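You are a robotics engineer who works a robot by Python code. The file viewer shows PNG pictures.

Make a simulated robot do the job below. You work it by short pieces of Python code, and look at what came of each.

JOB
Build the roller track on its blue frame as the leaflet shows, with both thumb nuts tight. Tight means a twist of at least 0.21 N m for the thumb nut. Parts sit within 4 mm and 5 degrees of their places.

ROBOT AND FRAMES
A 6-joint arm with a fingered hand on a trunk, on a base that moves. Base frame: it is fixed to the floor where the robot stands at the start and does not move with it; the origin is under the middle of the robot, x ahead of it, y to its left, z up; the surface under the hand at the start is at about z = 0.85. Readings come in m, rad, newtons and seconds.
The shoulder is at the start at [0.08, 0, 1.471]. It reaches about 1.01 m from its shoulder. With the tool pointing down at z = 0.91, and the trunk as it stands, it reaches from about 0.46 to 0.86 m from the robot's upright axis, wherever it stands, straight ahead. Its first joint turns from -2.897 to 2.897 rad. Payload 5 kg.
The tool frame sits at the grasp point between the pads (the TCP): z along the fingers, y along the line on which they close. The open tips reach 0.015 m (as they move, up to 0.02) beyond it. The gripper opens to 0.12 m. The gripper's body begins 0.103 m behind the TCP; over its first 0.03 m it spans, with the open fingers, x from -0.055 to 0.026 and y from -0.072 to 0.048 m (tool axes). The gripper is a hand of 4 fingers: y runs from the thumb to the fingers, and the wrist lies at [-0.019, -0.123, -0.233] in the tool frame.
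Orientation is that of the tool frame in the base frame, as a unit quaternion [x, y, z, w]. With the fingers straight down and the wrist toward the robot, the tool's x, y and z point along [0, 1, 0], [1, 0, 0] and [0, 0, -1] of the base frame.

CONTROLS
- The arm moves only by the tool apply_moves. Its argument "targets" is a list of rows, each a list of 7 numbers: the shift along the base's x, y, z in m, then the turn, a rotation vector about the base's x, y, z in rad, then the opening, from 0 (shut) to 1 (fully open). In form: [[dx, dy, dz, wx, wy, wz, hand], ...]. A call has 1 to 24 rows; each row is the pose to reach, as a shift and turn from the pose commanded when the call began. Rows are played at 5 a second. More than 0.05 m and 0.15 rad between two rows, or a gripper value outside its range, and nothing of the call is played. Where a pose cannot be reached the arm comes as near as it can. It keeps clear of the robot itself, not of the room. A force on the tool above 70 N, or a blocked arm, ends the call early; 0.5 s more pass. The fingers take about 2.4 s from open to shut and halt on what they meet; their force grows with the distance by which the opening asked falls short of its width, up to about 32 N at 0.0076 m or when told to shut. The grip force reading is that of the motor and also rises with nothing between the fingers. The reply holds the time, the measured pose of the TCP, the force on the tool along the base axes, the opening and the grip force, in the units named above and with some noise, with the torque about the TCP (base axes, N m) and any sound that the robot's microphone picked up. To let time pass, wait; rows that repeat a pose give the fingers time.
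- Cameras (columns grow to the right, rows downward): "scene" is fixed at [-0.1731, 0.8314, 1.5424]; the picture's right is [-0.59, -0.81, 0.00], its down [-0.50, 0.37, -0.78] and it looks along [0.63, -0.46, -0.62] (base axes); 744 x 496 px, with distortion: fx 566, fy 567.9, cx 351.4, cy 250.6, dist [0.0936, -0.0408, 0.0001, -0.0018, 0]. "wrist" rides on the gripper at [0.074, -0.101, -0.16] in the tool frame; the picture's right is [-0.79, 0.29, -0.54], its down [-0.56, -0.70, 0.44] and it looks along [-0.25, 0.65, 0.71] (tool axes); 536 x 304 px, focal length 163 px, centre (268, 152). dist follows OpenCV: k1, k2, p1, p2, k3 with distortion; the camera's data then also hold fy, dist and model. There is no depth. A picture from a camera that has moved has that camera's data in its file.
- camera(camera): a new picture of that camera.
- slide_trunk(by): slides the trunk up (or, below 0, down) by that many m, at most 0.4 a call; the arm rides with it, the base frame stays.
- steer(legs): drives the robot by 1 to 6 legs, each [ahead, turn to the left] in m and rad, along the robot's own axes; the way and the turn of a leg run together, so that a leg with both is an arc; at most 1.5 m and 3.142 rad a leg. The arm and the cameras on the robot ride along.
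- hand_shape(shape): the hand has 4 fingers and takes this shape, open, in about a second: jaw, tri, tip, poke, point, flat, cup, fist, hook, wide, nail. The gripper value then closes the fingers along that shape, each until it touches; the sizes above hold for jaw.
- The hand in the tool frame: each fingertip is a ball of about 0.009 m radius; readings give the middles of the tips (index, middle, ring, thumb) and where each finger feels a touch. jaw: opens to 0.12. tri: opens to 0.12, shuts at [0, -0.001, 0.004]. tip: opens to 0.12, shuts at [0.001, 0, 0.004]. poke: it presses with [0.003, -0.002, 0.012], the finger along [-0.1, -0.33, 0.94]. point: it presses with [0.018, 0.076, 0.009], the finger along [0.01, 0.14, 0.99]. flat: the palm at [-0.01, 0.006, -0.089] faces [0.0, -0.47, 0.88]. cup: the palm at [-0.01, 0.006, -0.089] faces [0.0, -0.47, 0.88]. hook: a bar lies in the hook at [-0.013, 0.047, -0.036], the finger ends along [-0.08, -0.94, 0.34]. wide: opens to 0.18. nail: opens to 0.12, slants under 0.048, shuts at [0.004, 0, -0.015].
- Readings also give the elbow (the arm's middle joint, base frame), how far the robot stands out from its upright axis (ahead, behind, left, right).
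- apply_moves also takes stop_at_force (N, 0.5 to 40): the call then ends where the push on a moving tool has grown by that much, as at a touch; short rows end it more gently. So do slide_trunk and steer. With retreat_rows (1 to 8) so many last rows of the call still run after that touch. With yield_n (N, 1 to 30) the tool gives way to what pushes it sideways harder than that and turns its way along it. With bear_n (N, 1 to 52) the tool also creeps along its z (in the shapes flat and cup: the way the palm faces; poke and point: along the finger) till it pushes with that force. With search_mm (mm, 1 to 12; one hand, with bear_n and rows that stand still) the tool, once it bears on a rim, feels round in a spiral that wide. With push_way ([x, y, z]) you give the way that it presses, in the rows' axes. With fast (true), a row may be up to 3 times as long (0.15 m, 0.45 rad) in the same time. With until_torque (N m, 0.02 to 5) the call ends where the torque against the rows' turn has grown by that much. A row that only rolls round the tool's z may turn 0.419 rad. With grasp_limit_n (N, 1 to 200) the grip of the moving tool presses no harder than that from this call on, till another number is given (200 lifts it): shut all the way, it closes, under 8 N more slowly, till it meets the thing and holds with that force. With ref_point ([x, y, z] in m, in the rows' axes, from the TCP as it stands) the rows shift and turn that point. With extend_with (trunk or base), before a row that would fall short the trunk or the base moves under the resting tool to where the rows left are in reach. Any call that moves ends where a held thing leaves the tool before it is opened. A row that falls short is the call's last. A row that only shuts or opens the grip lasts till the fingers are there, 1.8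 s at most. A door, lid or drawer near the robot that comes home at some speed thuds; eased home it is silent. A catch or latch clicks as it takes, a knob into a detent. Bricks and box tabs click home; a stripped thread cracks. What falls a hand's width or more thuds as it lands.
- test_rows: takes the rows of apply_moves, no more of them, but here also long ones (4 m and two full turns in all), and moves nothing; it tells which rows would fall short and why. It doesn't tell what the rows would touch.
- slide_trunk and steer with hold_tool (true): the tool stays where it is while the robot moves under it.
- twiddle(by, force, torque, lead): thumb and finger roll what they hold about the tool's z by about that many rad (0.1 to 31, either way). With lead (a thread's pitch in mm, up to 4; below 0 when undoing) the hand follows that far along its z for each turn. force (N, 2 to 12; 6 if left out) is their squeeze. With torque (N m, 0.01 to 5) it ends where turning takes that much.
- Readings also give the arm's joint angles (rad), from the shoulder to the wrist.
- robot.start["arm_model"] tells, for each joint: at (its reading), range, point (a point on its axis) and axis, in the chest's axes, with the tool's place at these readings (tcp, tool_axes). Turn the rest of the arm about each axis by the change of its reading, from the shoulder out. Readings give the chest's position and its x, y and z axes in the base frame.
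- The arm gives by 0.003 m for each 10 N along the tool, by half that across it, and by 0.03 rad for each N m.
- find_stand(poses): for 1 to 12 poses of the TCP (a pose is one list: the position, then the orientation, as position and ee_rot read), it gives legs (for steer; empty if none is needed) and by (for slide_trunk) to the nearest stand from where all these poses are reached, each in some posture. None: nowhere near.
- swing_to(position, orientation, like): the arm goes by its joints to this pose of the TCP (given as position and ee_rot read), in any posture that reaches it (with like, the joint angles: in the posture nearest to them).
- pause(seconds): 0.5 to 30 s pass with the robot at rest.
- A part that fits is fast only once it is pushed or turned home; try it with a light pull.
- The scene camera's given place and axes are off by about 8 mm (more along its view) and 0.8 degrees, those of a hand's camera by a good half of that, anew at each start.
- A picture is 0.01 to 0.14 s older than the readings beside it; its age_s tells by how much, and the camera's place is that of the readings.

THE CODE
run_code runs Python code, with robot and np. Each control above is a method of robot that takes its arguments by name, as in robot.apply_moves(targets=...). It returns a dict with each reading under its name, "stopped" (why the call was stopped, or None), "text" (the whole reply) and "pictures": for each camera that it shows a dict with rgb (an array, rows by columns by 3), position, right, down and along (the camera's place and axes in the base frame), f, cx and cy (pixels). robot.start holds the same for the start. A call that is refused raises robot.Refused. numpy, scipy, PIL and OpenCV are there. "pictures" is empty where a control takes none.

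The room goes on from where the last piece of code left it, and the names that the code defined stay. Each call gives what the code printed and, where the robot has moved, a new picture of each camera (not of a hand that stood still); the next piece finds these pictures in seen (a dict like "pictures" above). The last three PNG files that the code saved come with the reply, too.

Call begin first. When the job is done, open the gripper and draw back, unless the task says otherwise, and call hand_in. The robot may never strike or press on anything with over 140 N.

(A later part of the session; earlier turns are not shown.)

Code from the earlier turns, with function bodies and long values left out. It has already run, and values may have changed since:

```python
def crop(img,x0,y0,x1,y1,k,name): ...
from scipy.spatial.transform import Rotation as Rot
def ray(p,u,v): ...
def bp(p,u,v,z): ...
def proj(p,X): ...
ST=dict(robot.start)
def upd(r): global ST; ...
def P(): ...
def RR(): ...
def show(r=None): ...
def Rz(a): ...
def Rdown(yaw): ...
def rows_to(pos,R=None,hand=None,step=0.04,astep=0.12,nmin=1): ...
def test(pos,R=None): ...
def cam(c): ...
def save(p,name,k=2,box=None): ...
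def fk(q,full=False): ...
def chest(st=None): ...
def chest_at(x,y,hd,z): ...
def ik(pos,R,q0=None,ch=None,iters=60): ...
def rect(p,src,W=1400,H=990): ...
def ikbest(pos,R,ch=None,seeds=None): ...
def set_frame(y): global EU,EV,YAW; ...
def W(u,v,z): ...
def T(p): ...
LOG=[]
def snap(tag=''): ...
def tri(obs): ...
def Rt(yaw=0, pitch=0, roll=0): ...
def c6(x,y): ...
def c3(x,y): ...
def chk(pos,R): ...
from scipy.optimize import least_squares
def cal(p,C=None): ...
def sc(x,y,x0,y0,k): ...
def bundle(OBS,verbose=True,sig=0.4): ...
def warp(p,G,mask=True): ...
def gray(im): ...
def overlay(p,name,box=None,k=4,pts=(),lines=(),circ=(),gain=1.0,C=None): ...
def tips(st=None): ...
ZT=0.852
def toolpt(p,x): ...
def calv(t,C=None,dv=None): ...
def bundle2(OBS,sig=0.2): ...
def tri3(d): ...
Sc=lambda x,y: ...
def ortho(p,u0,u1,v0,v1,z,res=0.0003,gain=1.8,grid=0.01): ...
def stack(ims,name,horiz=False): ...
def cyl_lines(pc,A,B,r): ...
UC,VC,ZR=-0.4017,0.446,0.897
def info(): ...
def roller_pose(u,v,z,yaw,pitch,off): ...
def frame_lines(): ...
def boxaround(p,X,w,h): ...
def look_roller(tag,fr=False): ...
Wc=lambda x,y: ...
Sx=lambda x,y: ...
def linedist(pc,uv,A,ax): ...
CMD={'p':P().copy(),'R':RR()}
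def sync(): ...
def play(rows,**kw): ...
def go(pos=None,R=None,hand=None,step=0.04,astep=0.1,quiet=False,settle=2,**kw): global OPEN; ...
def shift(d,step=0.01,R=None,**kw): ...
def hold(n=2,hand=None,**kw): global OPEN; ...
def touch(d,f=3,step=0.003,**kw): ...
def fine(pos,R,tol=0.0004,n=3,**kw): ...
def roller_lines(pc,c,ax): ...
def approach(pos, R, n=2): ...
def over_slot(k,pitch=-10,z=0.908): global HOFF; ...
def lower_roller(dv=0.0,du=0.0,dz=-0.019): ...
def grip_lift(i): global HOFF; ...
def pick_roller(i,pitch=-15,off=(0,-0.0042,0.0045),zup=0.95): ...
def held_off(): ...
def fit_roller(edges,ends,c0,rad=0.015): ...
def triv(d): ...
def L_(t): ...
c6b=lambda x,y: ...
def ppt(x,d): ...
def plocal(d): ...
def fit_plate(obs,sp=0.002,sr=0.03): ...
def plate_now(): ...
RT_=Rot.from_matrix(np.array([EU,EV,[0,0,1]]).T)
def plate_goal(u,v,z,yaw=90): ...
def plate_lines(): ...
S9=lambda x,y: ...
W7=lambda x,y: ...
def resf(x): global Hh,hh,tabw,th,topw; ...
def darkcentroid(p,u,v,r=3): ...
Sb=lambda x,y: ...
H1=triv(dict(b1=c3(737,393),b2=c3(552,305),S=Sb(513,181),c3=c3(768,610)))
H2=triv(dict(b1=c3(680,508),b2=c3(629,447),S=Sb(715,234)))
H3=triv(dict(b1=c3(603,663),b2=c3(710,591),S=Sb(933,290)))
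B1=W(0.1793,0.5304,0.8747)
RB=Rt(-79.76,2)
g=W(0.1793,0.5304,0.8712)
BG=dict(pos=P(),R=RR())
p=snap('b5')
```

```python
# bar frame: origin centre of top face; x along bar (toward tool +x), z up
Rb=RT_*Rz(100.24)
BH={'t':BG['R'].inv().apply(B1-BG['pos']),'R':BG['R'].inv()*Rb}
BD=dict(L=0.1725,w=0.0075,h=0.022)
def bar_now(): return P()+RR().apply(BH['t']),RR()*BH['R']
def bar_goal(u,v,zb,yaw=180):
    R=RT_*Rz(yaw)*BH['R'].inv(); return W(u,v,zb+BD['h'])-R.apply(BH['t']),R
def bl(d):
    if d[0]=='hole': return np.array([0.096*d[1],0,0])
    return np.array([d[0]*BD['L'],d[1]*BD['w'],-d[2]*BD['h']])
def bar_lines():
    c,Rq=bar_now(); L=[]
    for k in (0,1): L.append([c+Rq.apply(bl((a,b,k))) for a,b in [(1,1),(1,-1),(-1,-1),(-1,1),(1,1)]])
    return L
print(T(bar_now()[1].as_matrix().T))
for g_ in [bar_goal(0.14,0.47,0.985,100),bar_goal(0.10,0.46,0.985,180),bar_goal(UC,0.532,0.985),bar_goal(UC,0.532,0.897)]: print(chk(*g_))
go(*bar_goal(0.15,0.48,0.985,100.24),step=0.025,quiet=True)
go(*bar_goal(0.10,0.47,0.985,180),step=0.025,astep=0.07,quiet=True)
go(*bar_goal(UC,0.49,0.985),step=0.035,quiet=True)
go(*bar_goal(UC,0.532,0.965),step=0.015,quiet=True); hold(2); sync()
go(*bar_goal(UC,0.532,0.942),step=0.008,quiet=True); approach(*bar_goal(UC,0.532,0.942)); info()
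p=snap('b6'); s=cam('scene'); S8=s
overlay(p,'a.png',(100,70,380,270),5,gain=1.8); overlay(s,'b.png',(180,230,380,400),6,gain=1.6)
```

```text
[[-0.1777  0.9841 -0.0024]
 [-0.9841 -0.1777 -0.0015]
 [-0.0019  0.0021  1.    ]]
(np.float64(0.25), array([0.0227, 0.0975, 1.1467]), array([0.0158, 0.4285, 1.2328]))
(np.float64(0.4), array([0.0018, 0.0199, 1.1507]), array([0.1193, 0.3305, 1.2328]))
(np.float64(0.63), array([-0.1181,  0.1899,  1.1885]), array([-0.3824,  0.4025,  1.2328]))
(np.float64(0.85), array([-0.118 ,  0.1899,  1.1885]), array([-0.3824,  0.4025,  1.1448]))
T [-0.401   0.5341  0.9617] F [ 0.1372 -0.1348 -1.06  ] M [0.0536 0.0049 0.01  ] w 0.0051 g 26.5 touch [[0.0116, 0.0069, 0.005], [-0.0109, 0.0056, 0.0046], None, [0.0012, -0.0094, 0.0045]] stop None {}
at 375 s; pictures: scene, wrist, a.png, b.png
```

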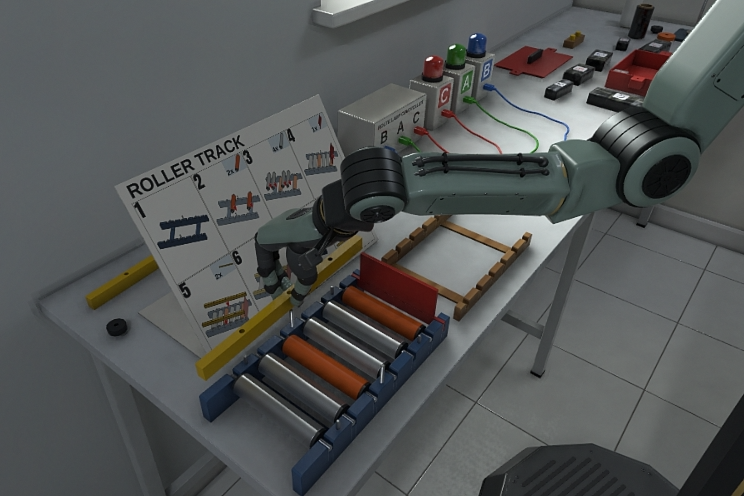

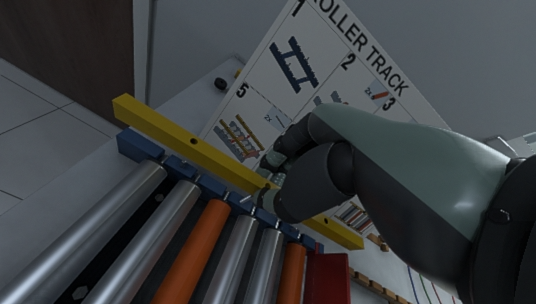

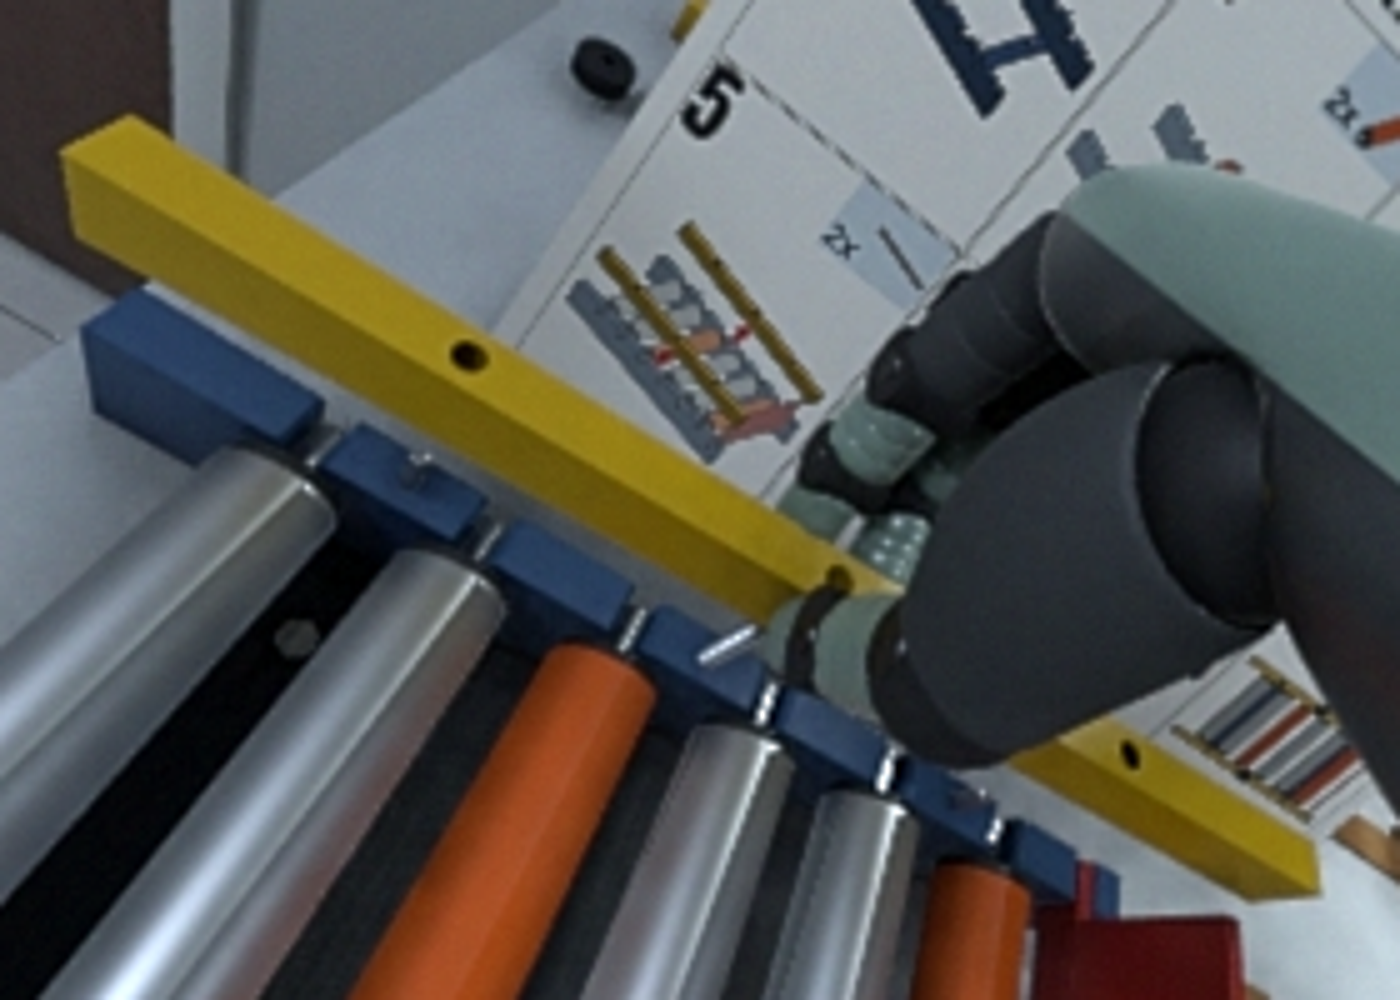

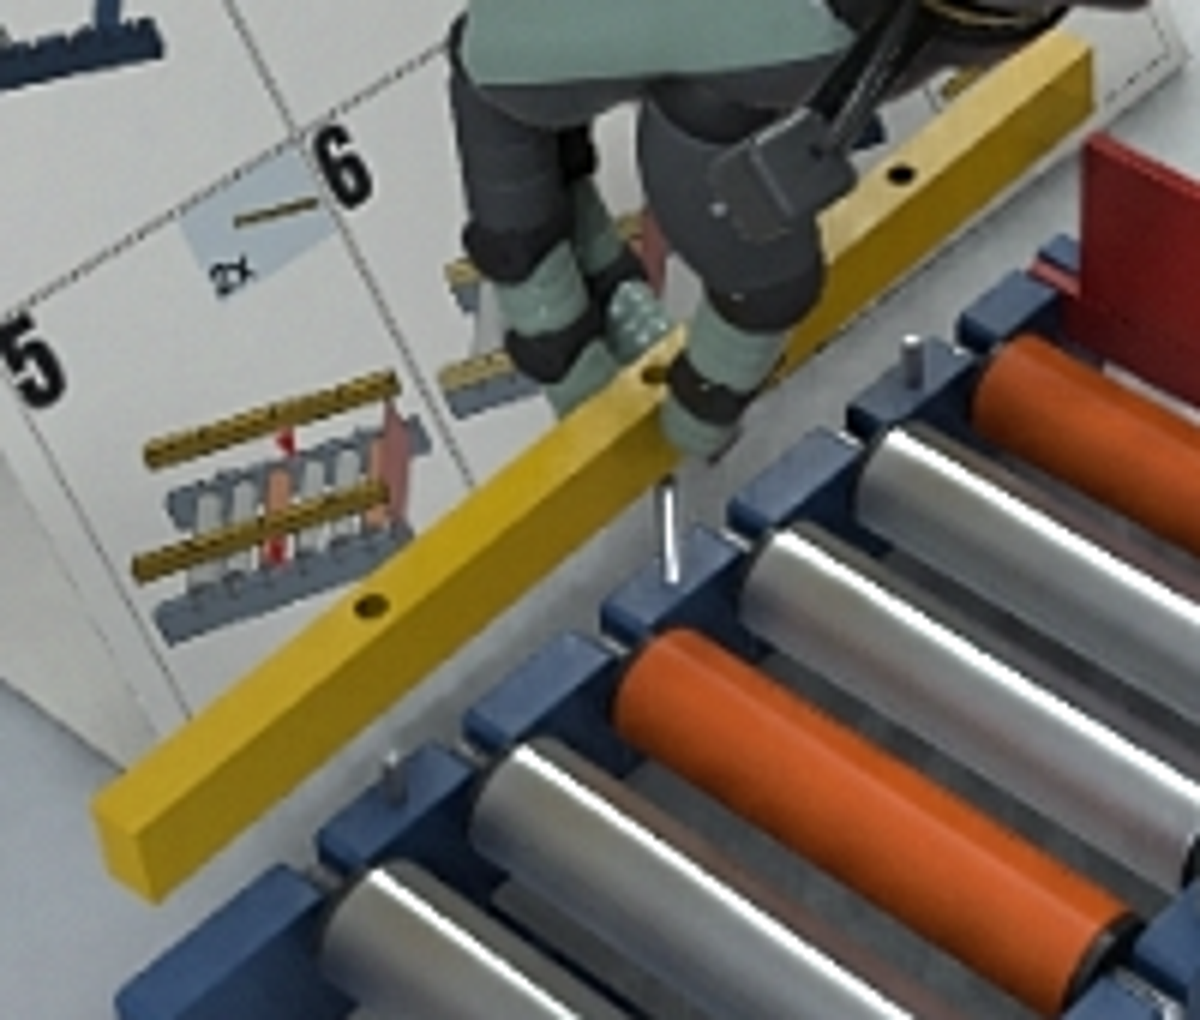

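```python
p=LOG[-1]
W5=lambda x,y: sc(x,y,100,70,5); S6=lambda x,y: sc(x,y,180,230,6)
def fit_bar(obs,dims=True):
    B0=dict(BD)
    def res(x):
        if dims: BD['L'],BD['w'],BD['h']=x[6:9]
        Rl=BH['R']*Rot.from_rotvec(x[3:6]); t=BH['t']+x[:3]
        return np.concatenate([(proj(cal(p_),pos+R.apply(t+Rl.apply(bl(d))))[0]-uv)*(2 if d[0]=='hole' else 1) for p_,pos,R,uv,d in obs]+[x[:3]/0.01,x[3:6]/0.2,(x[6:9]-[B0['L'],B0['w'],B0['h']])/0.01])
    s_=least_squares(res,np.r_[np.zeros(6),BD['L'],BD['w'],BD['h']],x_scale=0.01); x=s_.x; res(x); print(x,'\n',np.round(s_.fun[:-9],1))
    BH['R']=BH['R']*Rot.from_rotvec(x[3:6]); BH['t']=BH['t']+x[:3]
    c,Rq=bar_now(); print('bar bottom centre',T(c+Rq.apply([0,0,-BD['h']])),'\n',T(Rq.as_matrix().T))
obs=[(p,p['pos'],p['R'],W5(*xy),d) for xy,d in [((60,151),(1,1,0)),((130,113),(1,-1,0)),((76,238),(1,1,1)),((468,355),('hole',1)),((1130,753),('hole',-1)),((1252,900),(-1,1,1)),((1321,893),(-1,1,0)),((1315,842),(-1,-1,0))]]
obs+=[(S8,p['pos'],p['R'],S6(*xy),d) for xy,d in [((90,803),(1,-1,0)),((137,840),(1,1,0)),((155,904),(1,1,1)),((108,868),(1,-1,1)),((371,605),('hole',1)),((655,374),('hole',0)),((901,175),('hole',-1)),((1091,46),(-1,1,0)),((1096,110),(-1,1,1)),((1056,27),(-1,-1,0))]]
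fit_bar(obs)
for n,a,b in [('pinL top',(421,459),(390,758)),('stud base',(706,657),(670,577)),('pinR top',(985,797),(912,341)),('stud top',(752,631),(666,480))]:
    X,e=tri([(cal(p),*W5(*a)),(cal(S8),*S6(*b))]); print(n,T(X),e)
for X,uv in [(W(-0.5757,0.524,ZR),W5(80,327)),(W(UC-0.096,0.532,0.912),W5(421,459)),(W(UC,0.532,ZR),W5(706,657))]: print(proj(cal(p),X)[0]-uv)
for X,uv in [(W(UC+0.096,0.532,0.912),S6(912,341)),(W(UC-0.096,0.532,0.912),S6(390,758)),(W(UC,0.532,ZR),S6(670,577))]: print(proj(cal(S8),X)[0]-uv)
```

```text
[-0.0002  0.0013 -0.0015  0.0101  0.0258  0.0156  0.1715  0.0074  0.0234] 
 [-0.1  0.2 -0.2  0.5 -0.2 -0.6  0.2  0.8  0.4  0.5 -0.4  0.2  0.4  0.4  0.1 -0.4 -0.3 -0.4 -0.4 -1.2 -0.3 -0.2 -0.   0.5 -0.3  0.4 -0.1  0.2 -0.3
 -0.   0.2 -0.1 -0.6  0.2 -1.  -0.2]
bar bottom centre [-0.4001  0.5333  0.9423] 
 [[-0.9994 -0.0167 -0.0292]
 [ 0.0165 -0.9998  0.0092]
 [-0.0294  0.0088  0.9995]]
pinL top [-0.497   0.5324  0.9115] [array([ 0. , -0.1]), array([0., 0.])]
stud base [-0.4026  0.5314  0.8981] [array([-0. , -0.1]), array([0.1, 0. ])]
pinR top [-0.3061  0.5307  0.9133] [array([0., 0.]), array([-0.,  0.])]
stud top [-0.4079  0.524   0.9408] [array([-0. , -0.5]), array([0.4, 0.1])]
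[-0.6014  0.0262]
[-0.6478 -0.2973]
[0.3388 0.0439]
[-0.4661  0.1345]
[-0.1546  0.2337]
[ 0.187  -0.0034]
at 375 s; pictures: none, as the robot has not moved
```

```python
def bar_state():
    c,Rq=bar_now(); b=T(c+Rq.apply([0,0,-BD['h']])); M=T(Rq.as_matrix().T); print('bar bottom',b,'yaw',np.degrees(M[0,1]).round(2),'tilt',np.degrees(M[0,2]).round(2),'roll',np.degrees(M[1,2]).round(2)); return b
go(*bar_goal(UC,0.5318,0.936),step=0.003,quiet=True); approach(*bar_goal(UC,0.5318,0.936),n=3); bar_state()
r=touch([0,0,-0.016],3,0.001); hold(3); info(); bar_state()
p=snap('b7'); s=cam('scene'); S8=s
overlay(p,'a.png',(100,70,380,270),5,gain=1.8); overlay(s,'b.png',(180,230,380,400),6,gain=1.6)
```

```text
bar bottom [-0.4019  0.5323  0.9355] yaw -0.09 tilt 0.12 roll -0.16
T [-0.4026  0.5316  0.9383] F [ 2.2702  1.0346 -0.49  ] M [-0.0153 -0.0163 -0.02  ] w 0.0051 g 25.6 touch [[0.0105, 0.005, 0.0047], [-0.0108, 0.0065, 0.0035], None, [0.0007, -0.009, 0.004]] stop None {}
bar bottom [-0.4023  0.5309  0.9189] yaw -0.09 tilt 0.12 roll -0.16
at 384 s; pictures: scene, wrist, a.png, b.png
```

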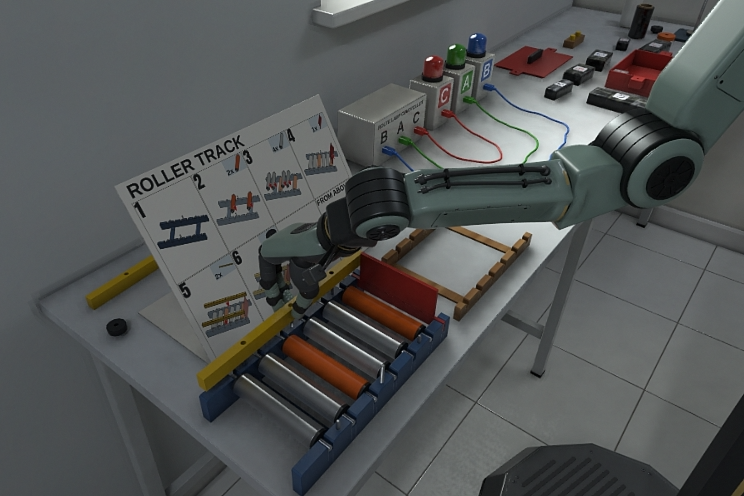

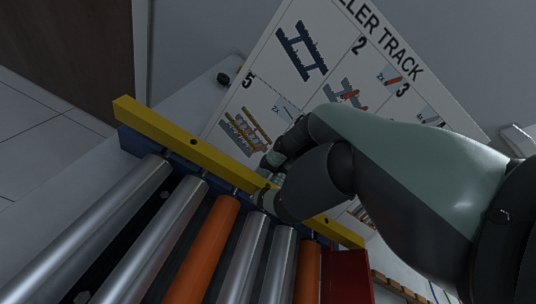

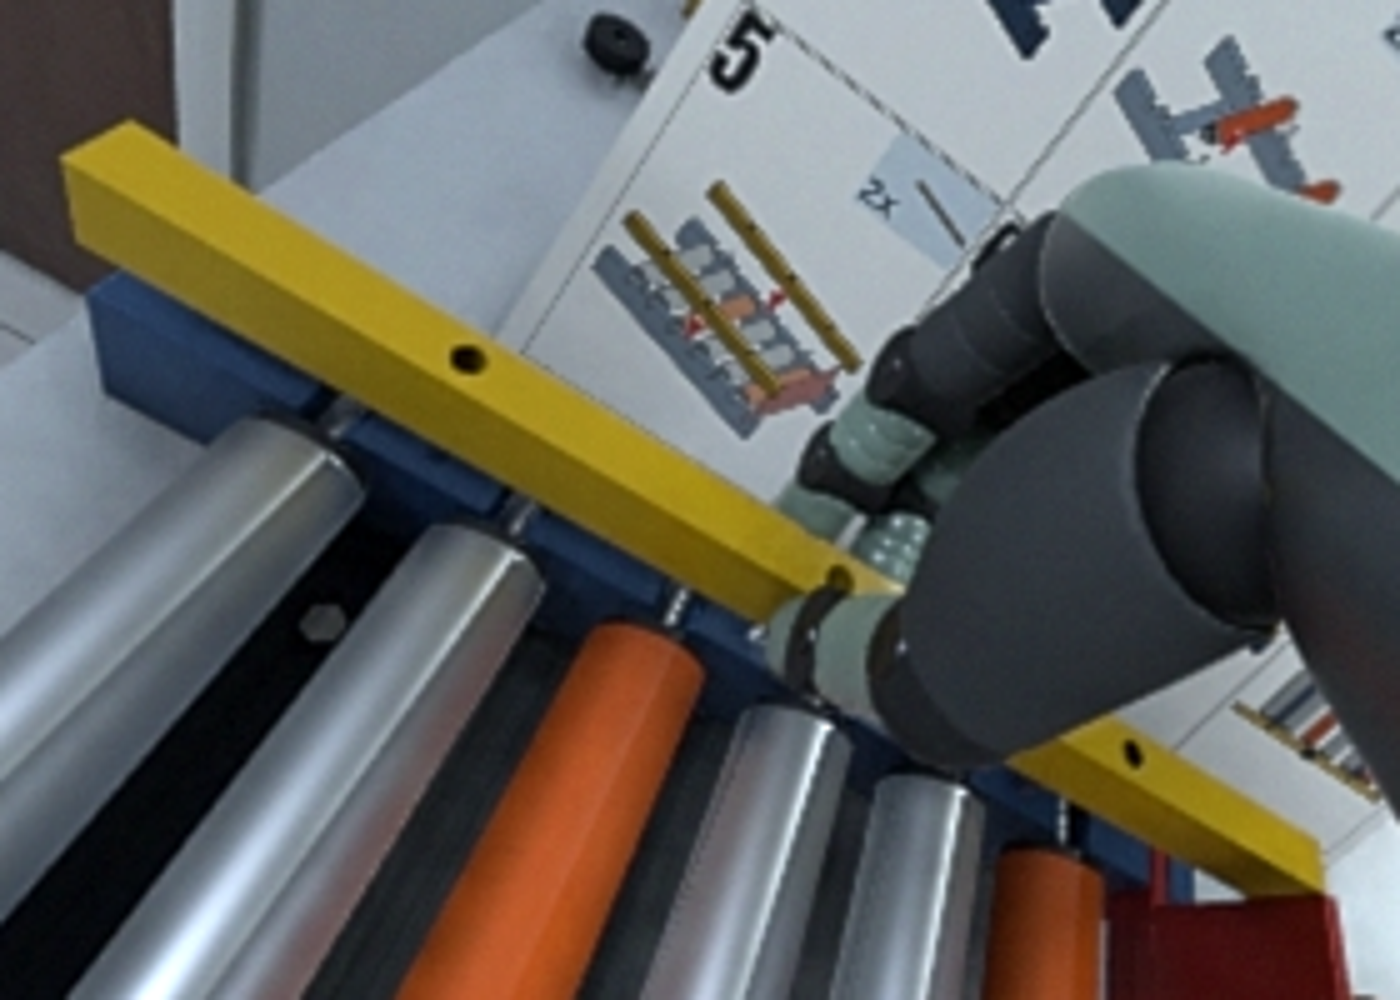

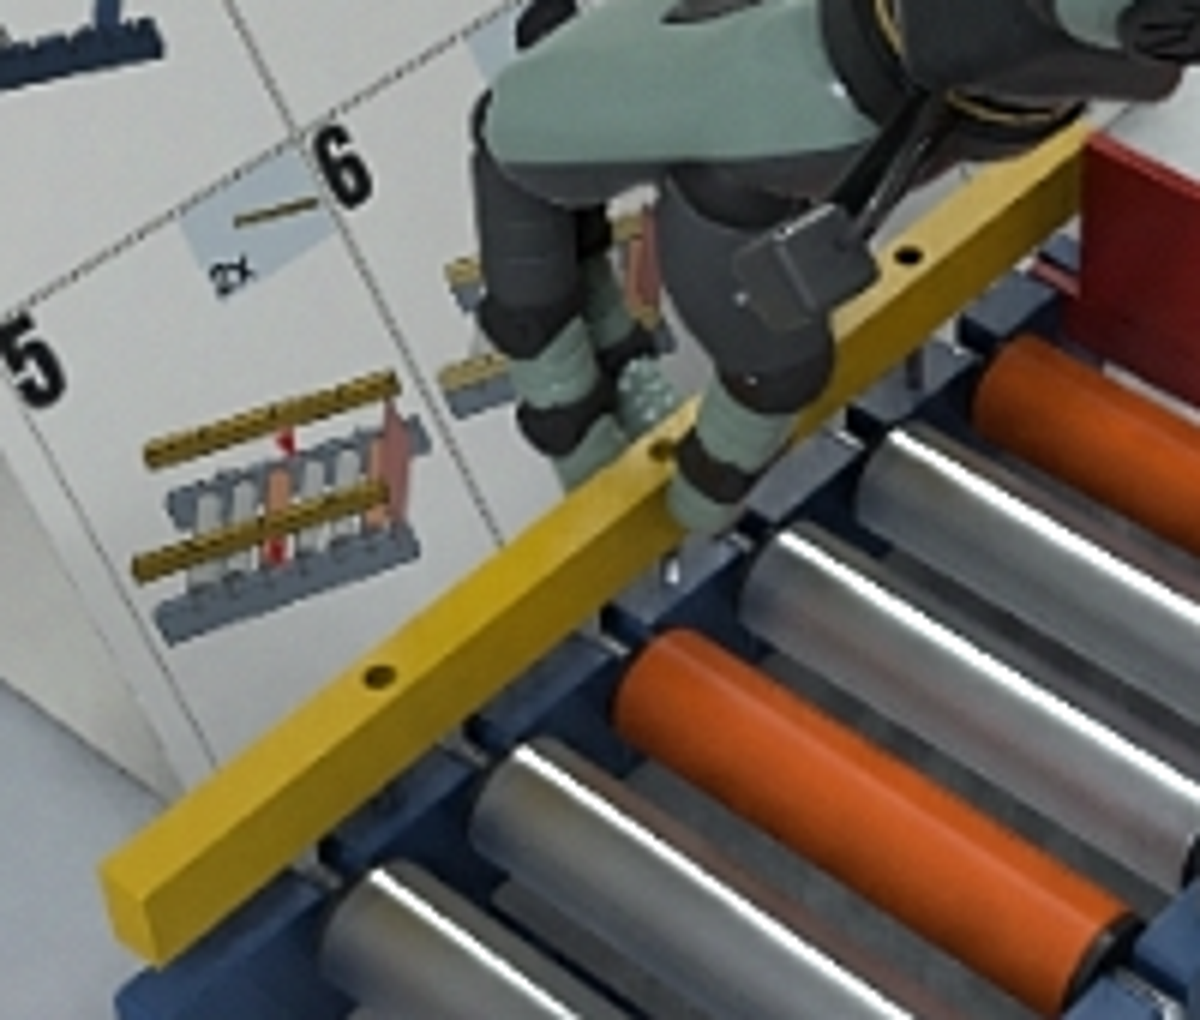

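```python
shift(W(0.0008,0.0004,0),quiet=True); hold(2); info()
r=touch([0,0,-0.012],4,0.001); hold(3); info(); b=bar_state()
if not r['stopped']:
    r=touch([0,0,-0.013],5,0.001); hold(3); info(); b=bar_state()
p=snap('b8'); s=cam('scene'); S8=s
overlay(p,'a.png',(100,70,380,270),5,gain=1.8); overlay(s,'b.png',(180,230,380,400),6,gain=1.6)
```

```text
T [-0.4025  0.5316  0.938 ] F [ 0.9169  0.4154 -0.35  ] M [ 0.0124  0.0067 -0.02  ] w 0.0051 g 26.3 touch [[0.0111, 0.0053, 0.0057], [-0.011, 0.006, 0.0034], None, [0.0014, -0.0093, 0.004]] stop None {}
T [-0.401   0.5317  0.9271] F [-0.3239  1.2235 -0.62  ] M [0.0345 0.0106 0.    ] w 0.0051 g 26.0 touch [[0.0116, 0.0062, 0.005], [-0.011, 0.0065, 0.0042], None, [0.0011, -0.0088, 0.0044]] stop None {}
bar bottom [-0.4007  0.5311  0.9077] yaw -0.09 tilt 0.21 roll -0.09
  !! stopped in row 13: the force on the tool changed by as much as was asked; the commanded pose now lies on the row's line, as far along as the tool got
T [-0.4018  0.532   0.9174] F [-0.231   0.1002  0.71  ] M [0.0335 0.0422 0.    ] w 0.0051 g 26.0 touch [[0.0113, 0.006, 0.0049], [-0.0117, 0.0057, 0.0039], None, [0.001, -0.0085, 0.0037]] stop None {}
bar bottom [-0.4015  0.5313  0.898 ] yaw -0.09 tilt 0.21 roll -0.09
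at 393 s; pictures: scene, wrist, a.png, b.png
```

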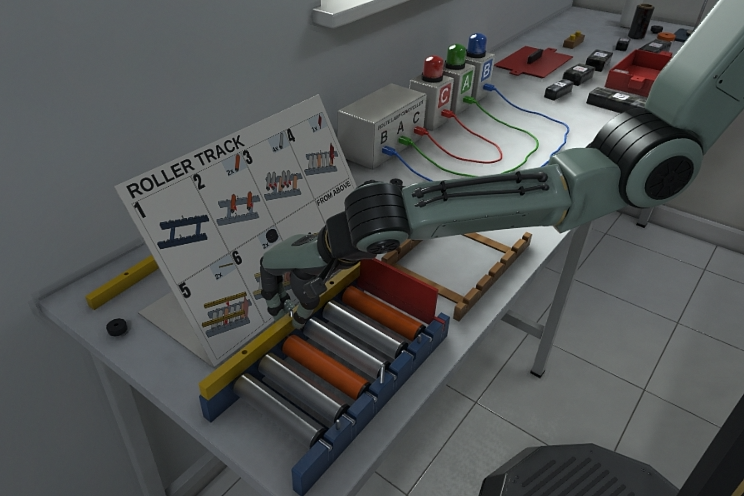

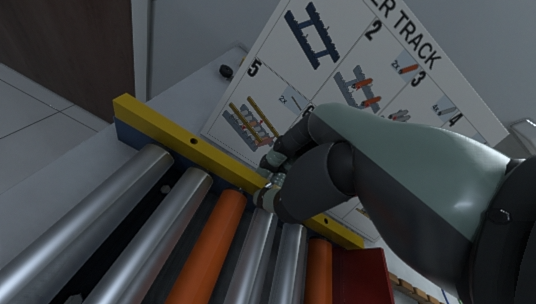

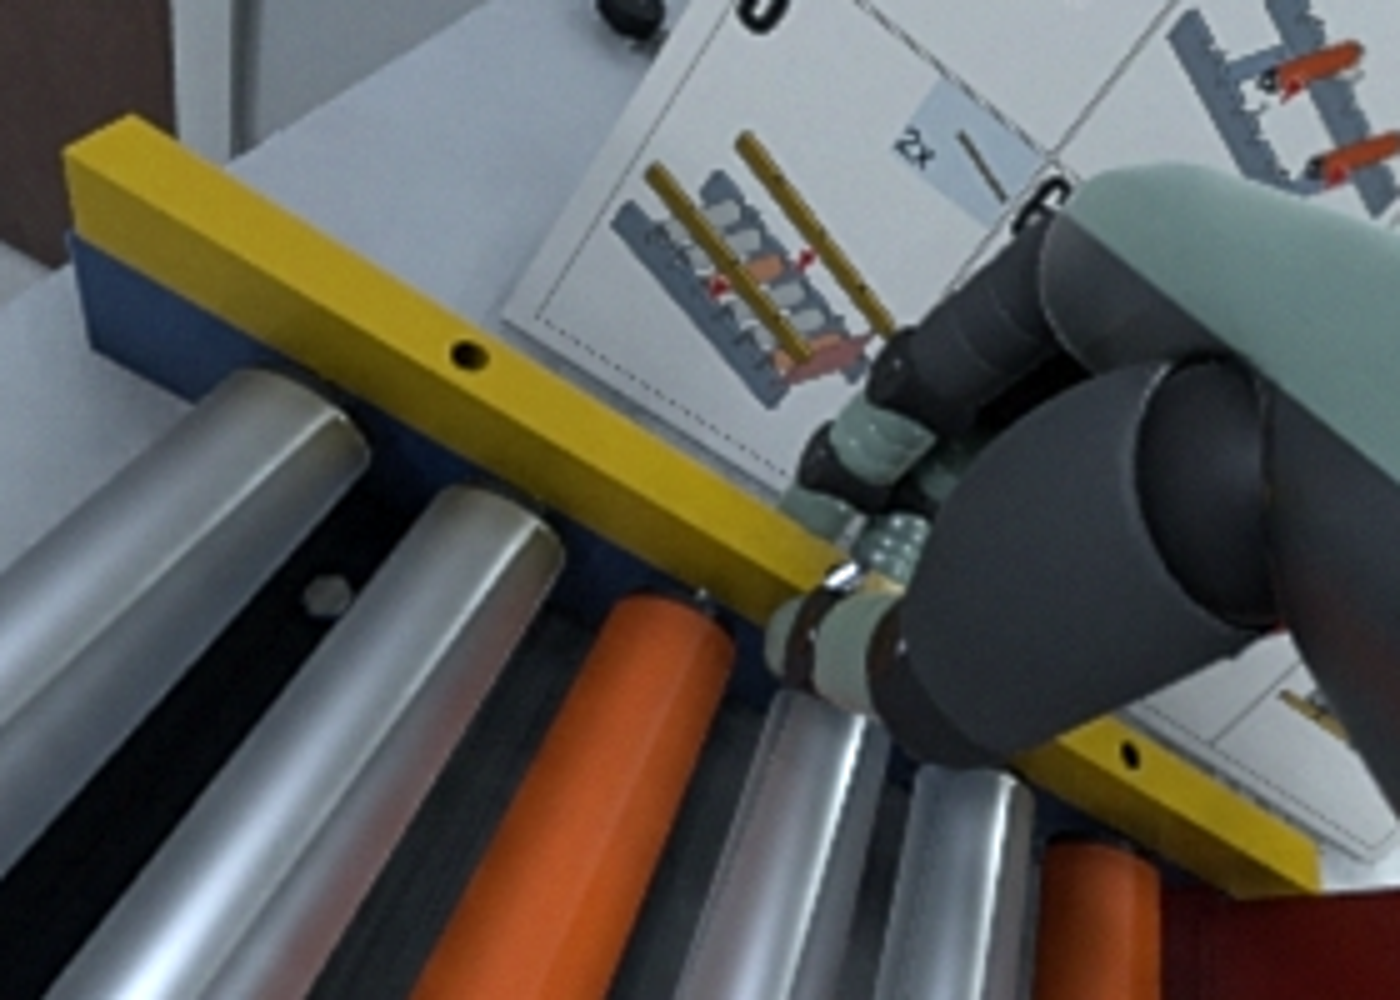

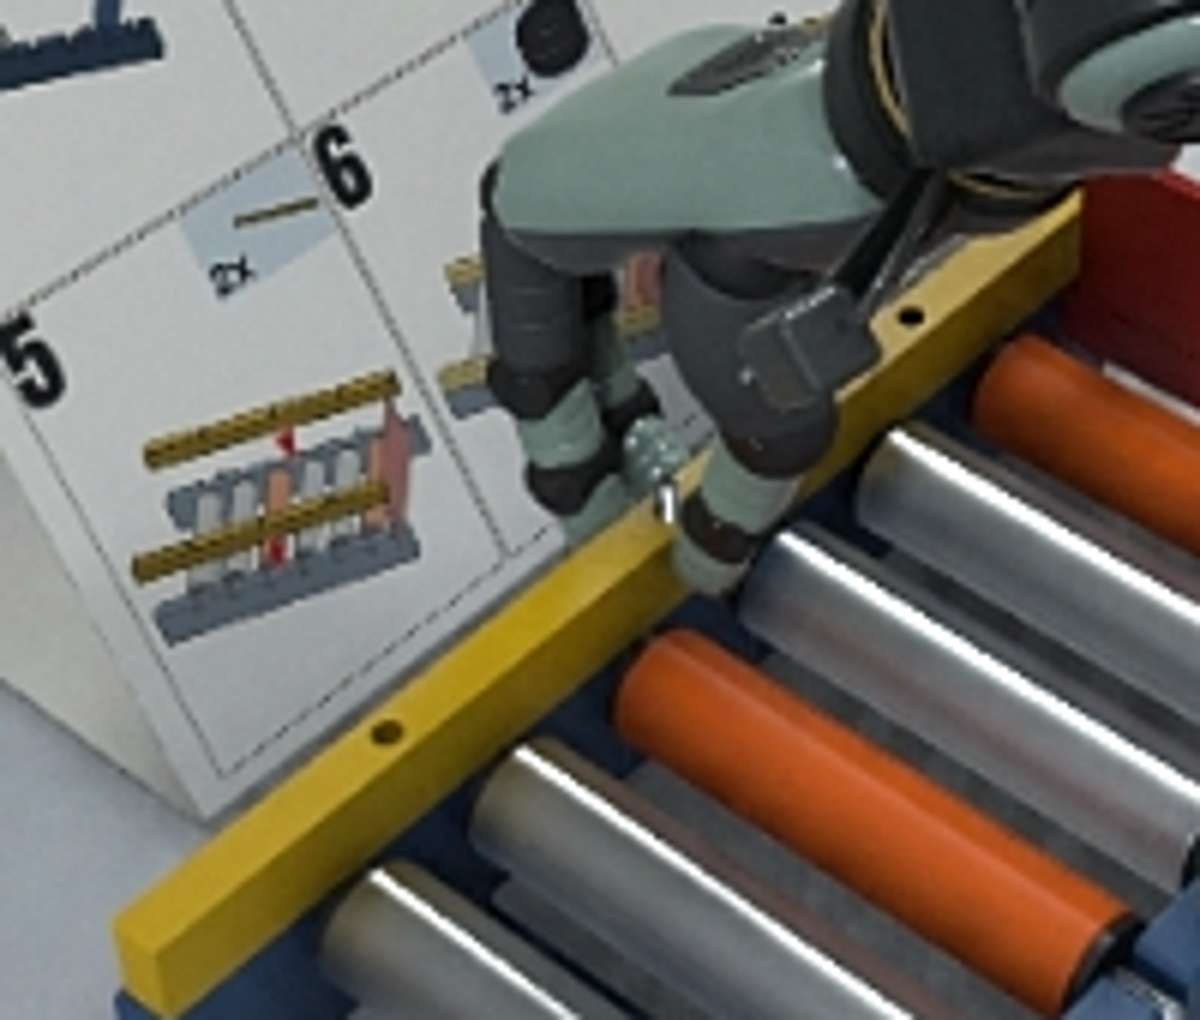

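```python
hold(1,0.2); hold(2); info(); shift([0,0,0.07],step=0.015)
go(W(-0.40,0.44,1.02),Rt(20,0),quiet=True)
p=snap('b9'); s=cam('scene'); overlay(s,'b.png',(60,220,260,380),6,gain=2.0)
overlay(L_('pl4'),'a.png',(0,60,200,300),4,gain=2,C={'w':np.zeros(6),'s':np.zeros(6)})
ZB=0.875
for t,uv in [('pl4',(14,113)),('pl4',(81,138)),('pl2',(124,127)),('pl5',(69,107)),('pl7',(10,93)),('pl7',(80,122))]:
    pc=L_(t); uv=darkcentroid(pc,*uv,3); print(t,uv,T(bp(pc,*uv,ZB)))
print('S hole',T(bp(cal(s),*sc(106,775,100,80,4),ZB)),'S end',T(bp(cal(s),87,296.5,ZB)),'nut1',T(bp(cal(s),116.3,324,0.868)))
```

```text
T [-0.4017  0.5319  0.9173] F [ 0.329  -0.2964  0.08  ] M [-0.0029 -0.0096  0.    ] w 0.0249 g 0.0 touch None stop None {}
T [-0.4026  0.5333  0.9873] F [-0.0992  0.3322  0.19  ] M [-0.022  -0.0039 -0.04  ] w 0.0248 g 0.0 touch None stop None {}
pl4 (np.float64(13.94802494802495), np.float64(113.02772002772001)) [-0.3775  0.8689  0.875 ]
pl4 (np.float64(81.05519960571709), np.float64(138.15574174470183)) [-0.2819  0.8753  0.875 ]
pl2 (np.float64(123.26391418741149), np.float64(126.90062740335966)) [-0.2835  0.8758  0.875 ]
pl5 (np.float64(69.05), np.float64(107.51346153846154)) [-0.2842  0.8753  0.875 ]
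pl7 (np.float64(10.127486804709703), np.float64(93.18148599269186)) [-0.3798  0.8675  0.875 ]
pl7 (np.float64(79.9363474122546), np.float64(122.19125520523498)) [-0.2835  0.8744  0.875 ]
S hole [-0.4738  0.8623  0.875 ] S end [-0.5487  0.86    0.875 ] nut1 [-0.5532  0.7742  0.868 ]
at 398 s; pictures: scene, wrist, b.png, a.png
```

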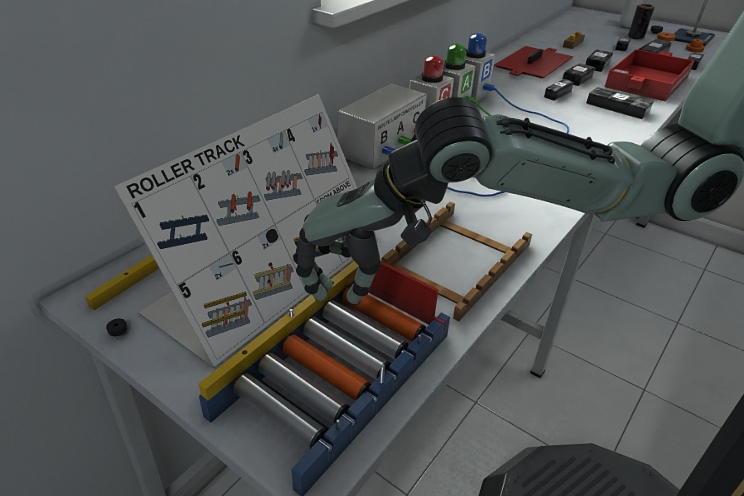

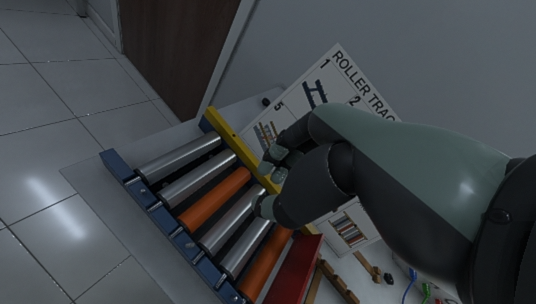

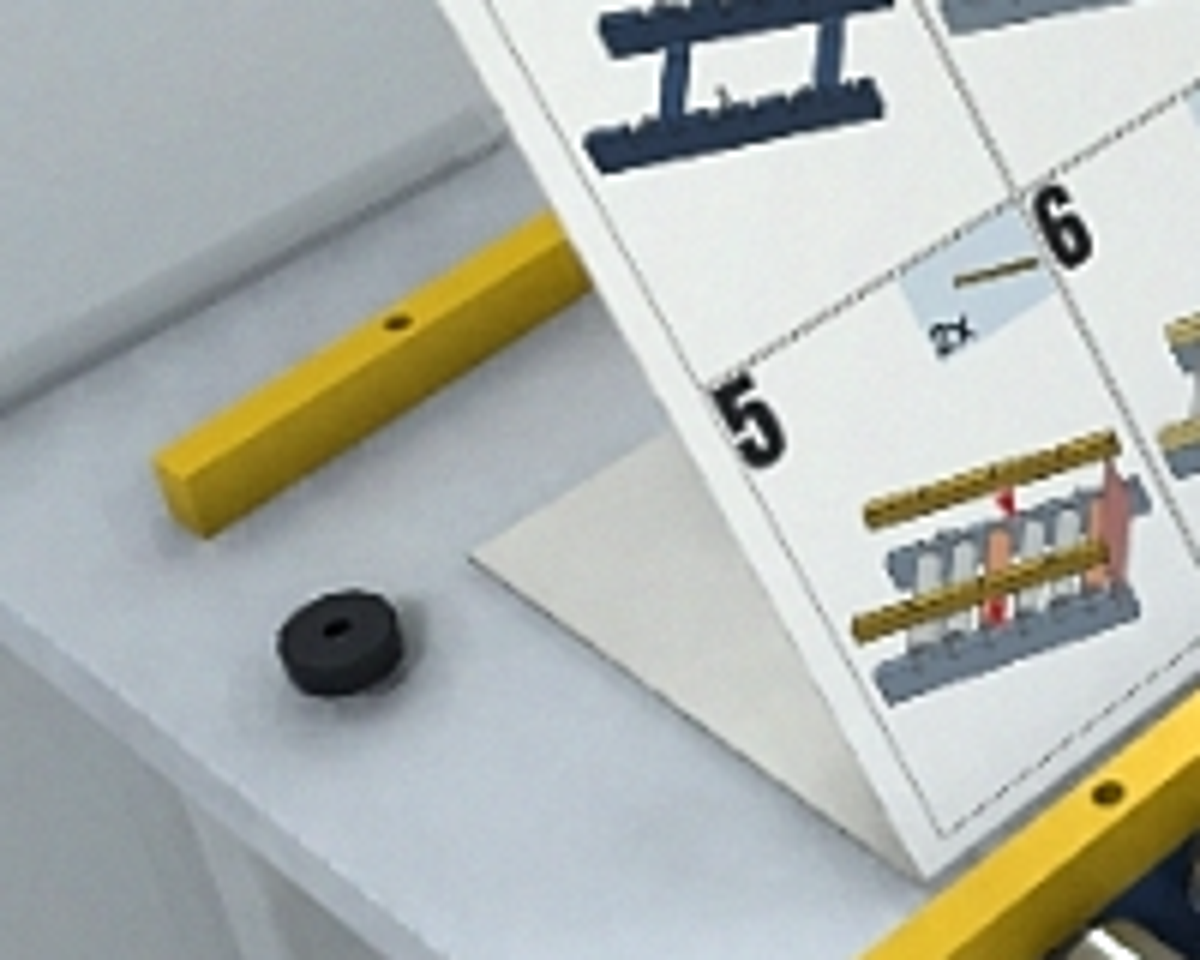

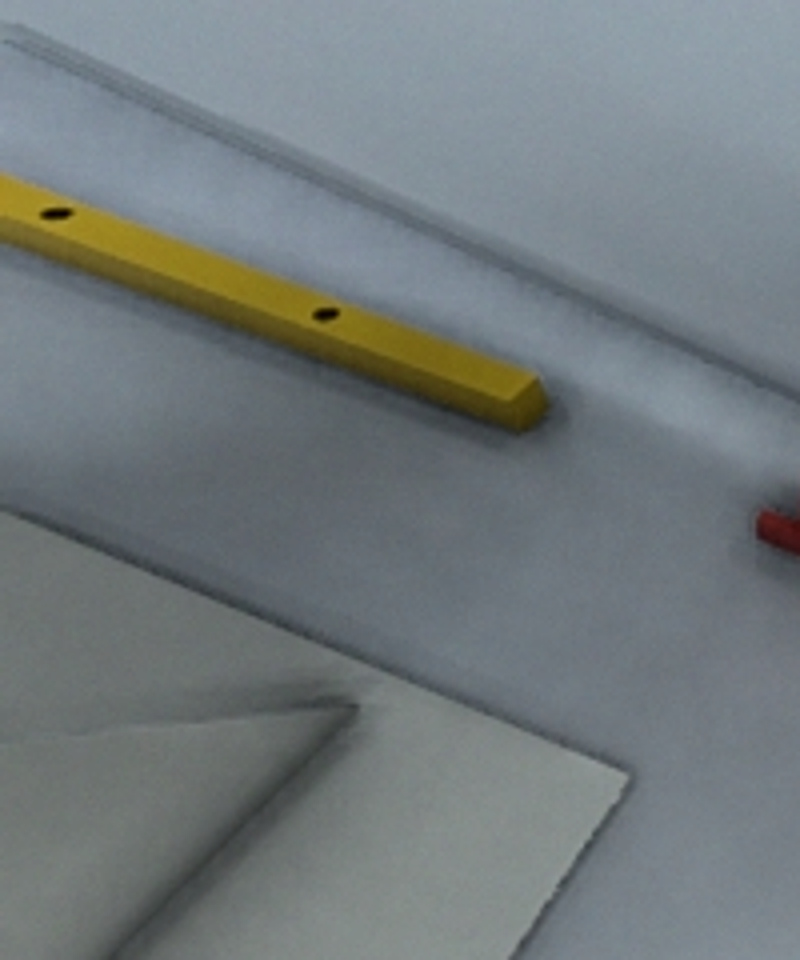

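```python
s=cam('scene'); overlay(s,'a.png',(440,380,744,496),4,gain=2.5); overlay(s,'b.png',(0,280,300,496),4,gain=2.5)
overlay(L_('pre0'),'c.png',(0,0,268,304),4,gain=2.5)
print('leg right foot',T(bp(cal(s),537,376,0)),T(bp(cal(s),640,226,0)))
print('switch',triv(dict(f1=c3(1392,124),f2=c3(1545,2))),triv(dict(f1=c3(1322,250),f2=c3(1398,165),r2=c3(1192,55))),triv(dict(f1=c3(1450,172),f2=c3(1594,45))))
print('handle',triv(dict(f1=c3(1060,180),f2=c3(1023,57),r2=c3(970,40))))
print('far table leg',T(bp(calv('f1'),*c3(478,80),0)),'wall foot',T(bp(calv('f2'),*c3(667,213),0)),T(bp(calv('f3'),*c3(500,262),0)))
print('table corner',T(bp(calv('f2'),*c3(416,401),ZT)),T(bp(calv('r2'),*c3(508,78),ZT)))
print('scene cam',T(cal(s)['position']))
print('cabinet foot',T(bp(L_('pl8'),5,115,0)),T(bp(L_('pl8'),186,50,0)))
print(robot.find_stand(poses=[list(map(float,W(-0.535,0.858,0.872)))+list(map(float,Rt(3.8,0,-20).as_quat())),list(map(float,W(-0.70,0.847,0.872)))+list(map(float,Rt(3.8,0,-20).as_quat()))])['text'])
```

```text
leg right foot [0.5719 0.3632 0.    ] [1.7039 0.3689 0.    ]
switch (array([-0.6291,  0.8616,  1.2722]), np.float64(1.2)) (array([-0.6138,  0.9485,  1.1994]), np.float64(0.2)) (array([-0.6175,  0.9475,  1.2886]), np.float64(0.2))
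handle (array([-0.98  ,  0.9453,  1.0282]), np.float64(0.3))
far table leg [-2.0712 -0.1162  0.    ] wall foot [-1.7268  0.9579  0.    ] [-1.0008  0.9373  0.    ]
table corner [-0.5947  0.3126  0.852 ] [-0.5957  0.3136  0.852 ]
scene cam [-0.8381  0.0747  1.5327]
cabinet foot [-0.5415 -1.0805  0.    ] [-2.276  -1.0257  0.    ]
legs: [[0.0, -1.353], [-0.6915, 0.0], [0.0, 1.353]]
by: -0.4
at 398 s; pictures: scene, wrist, a.png, b.png, c.png
```

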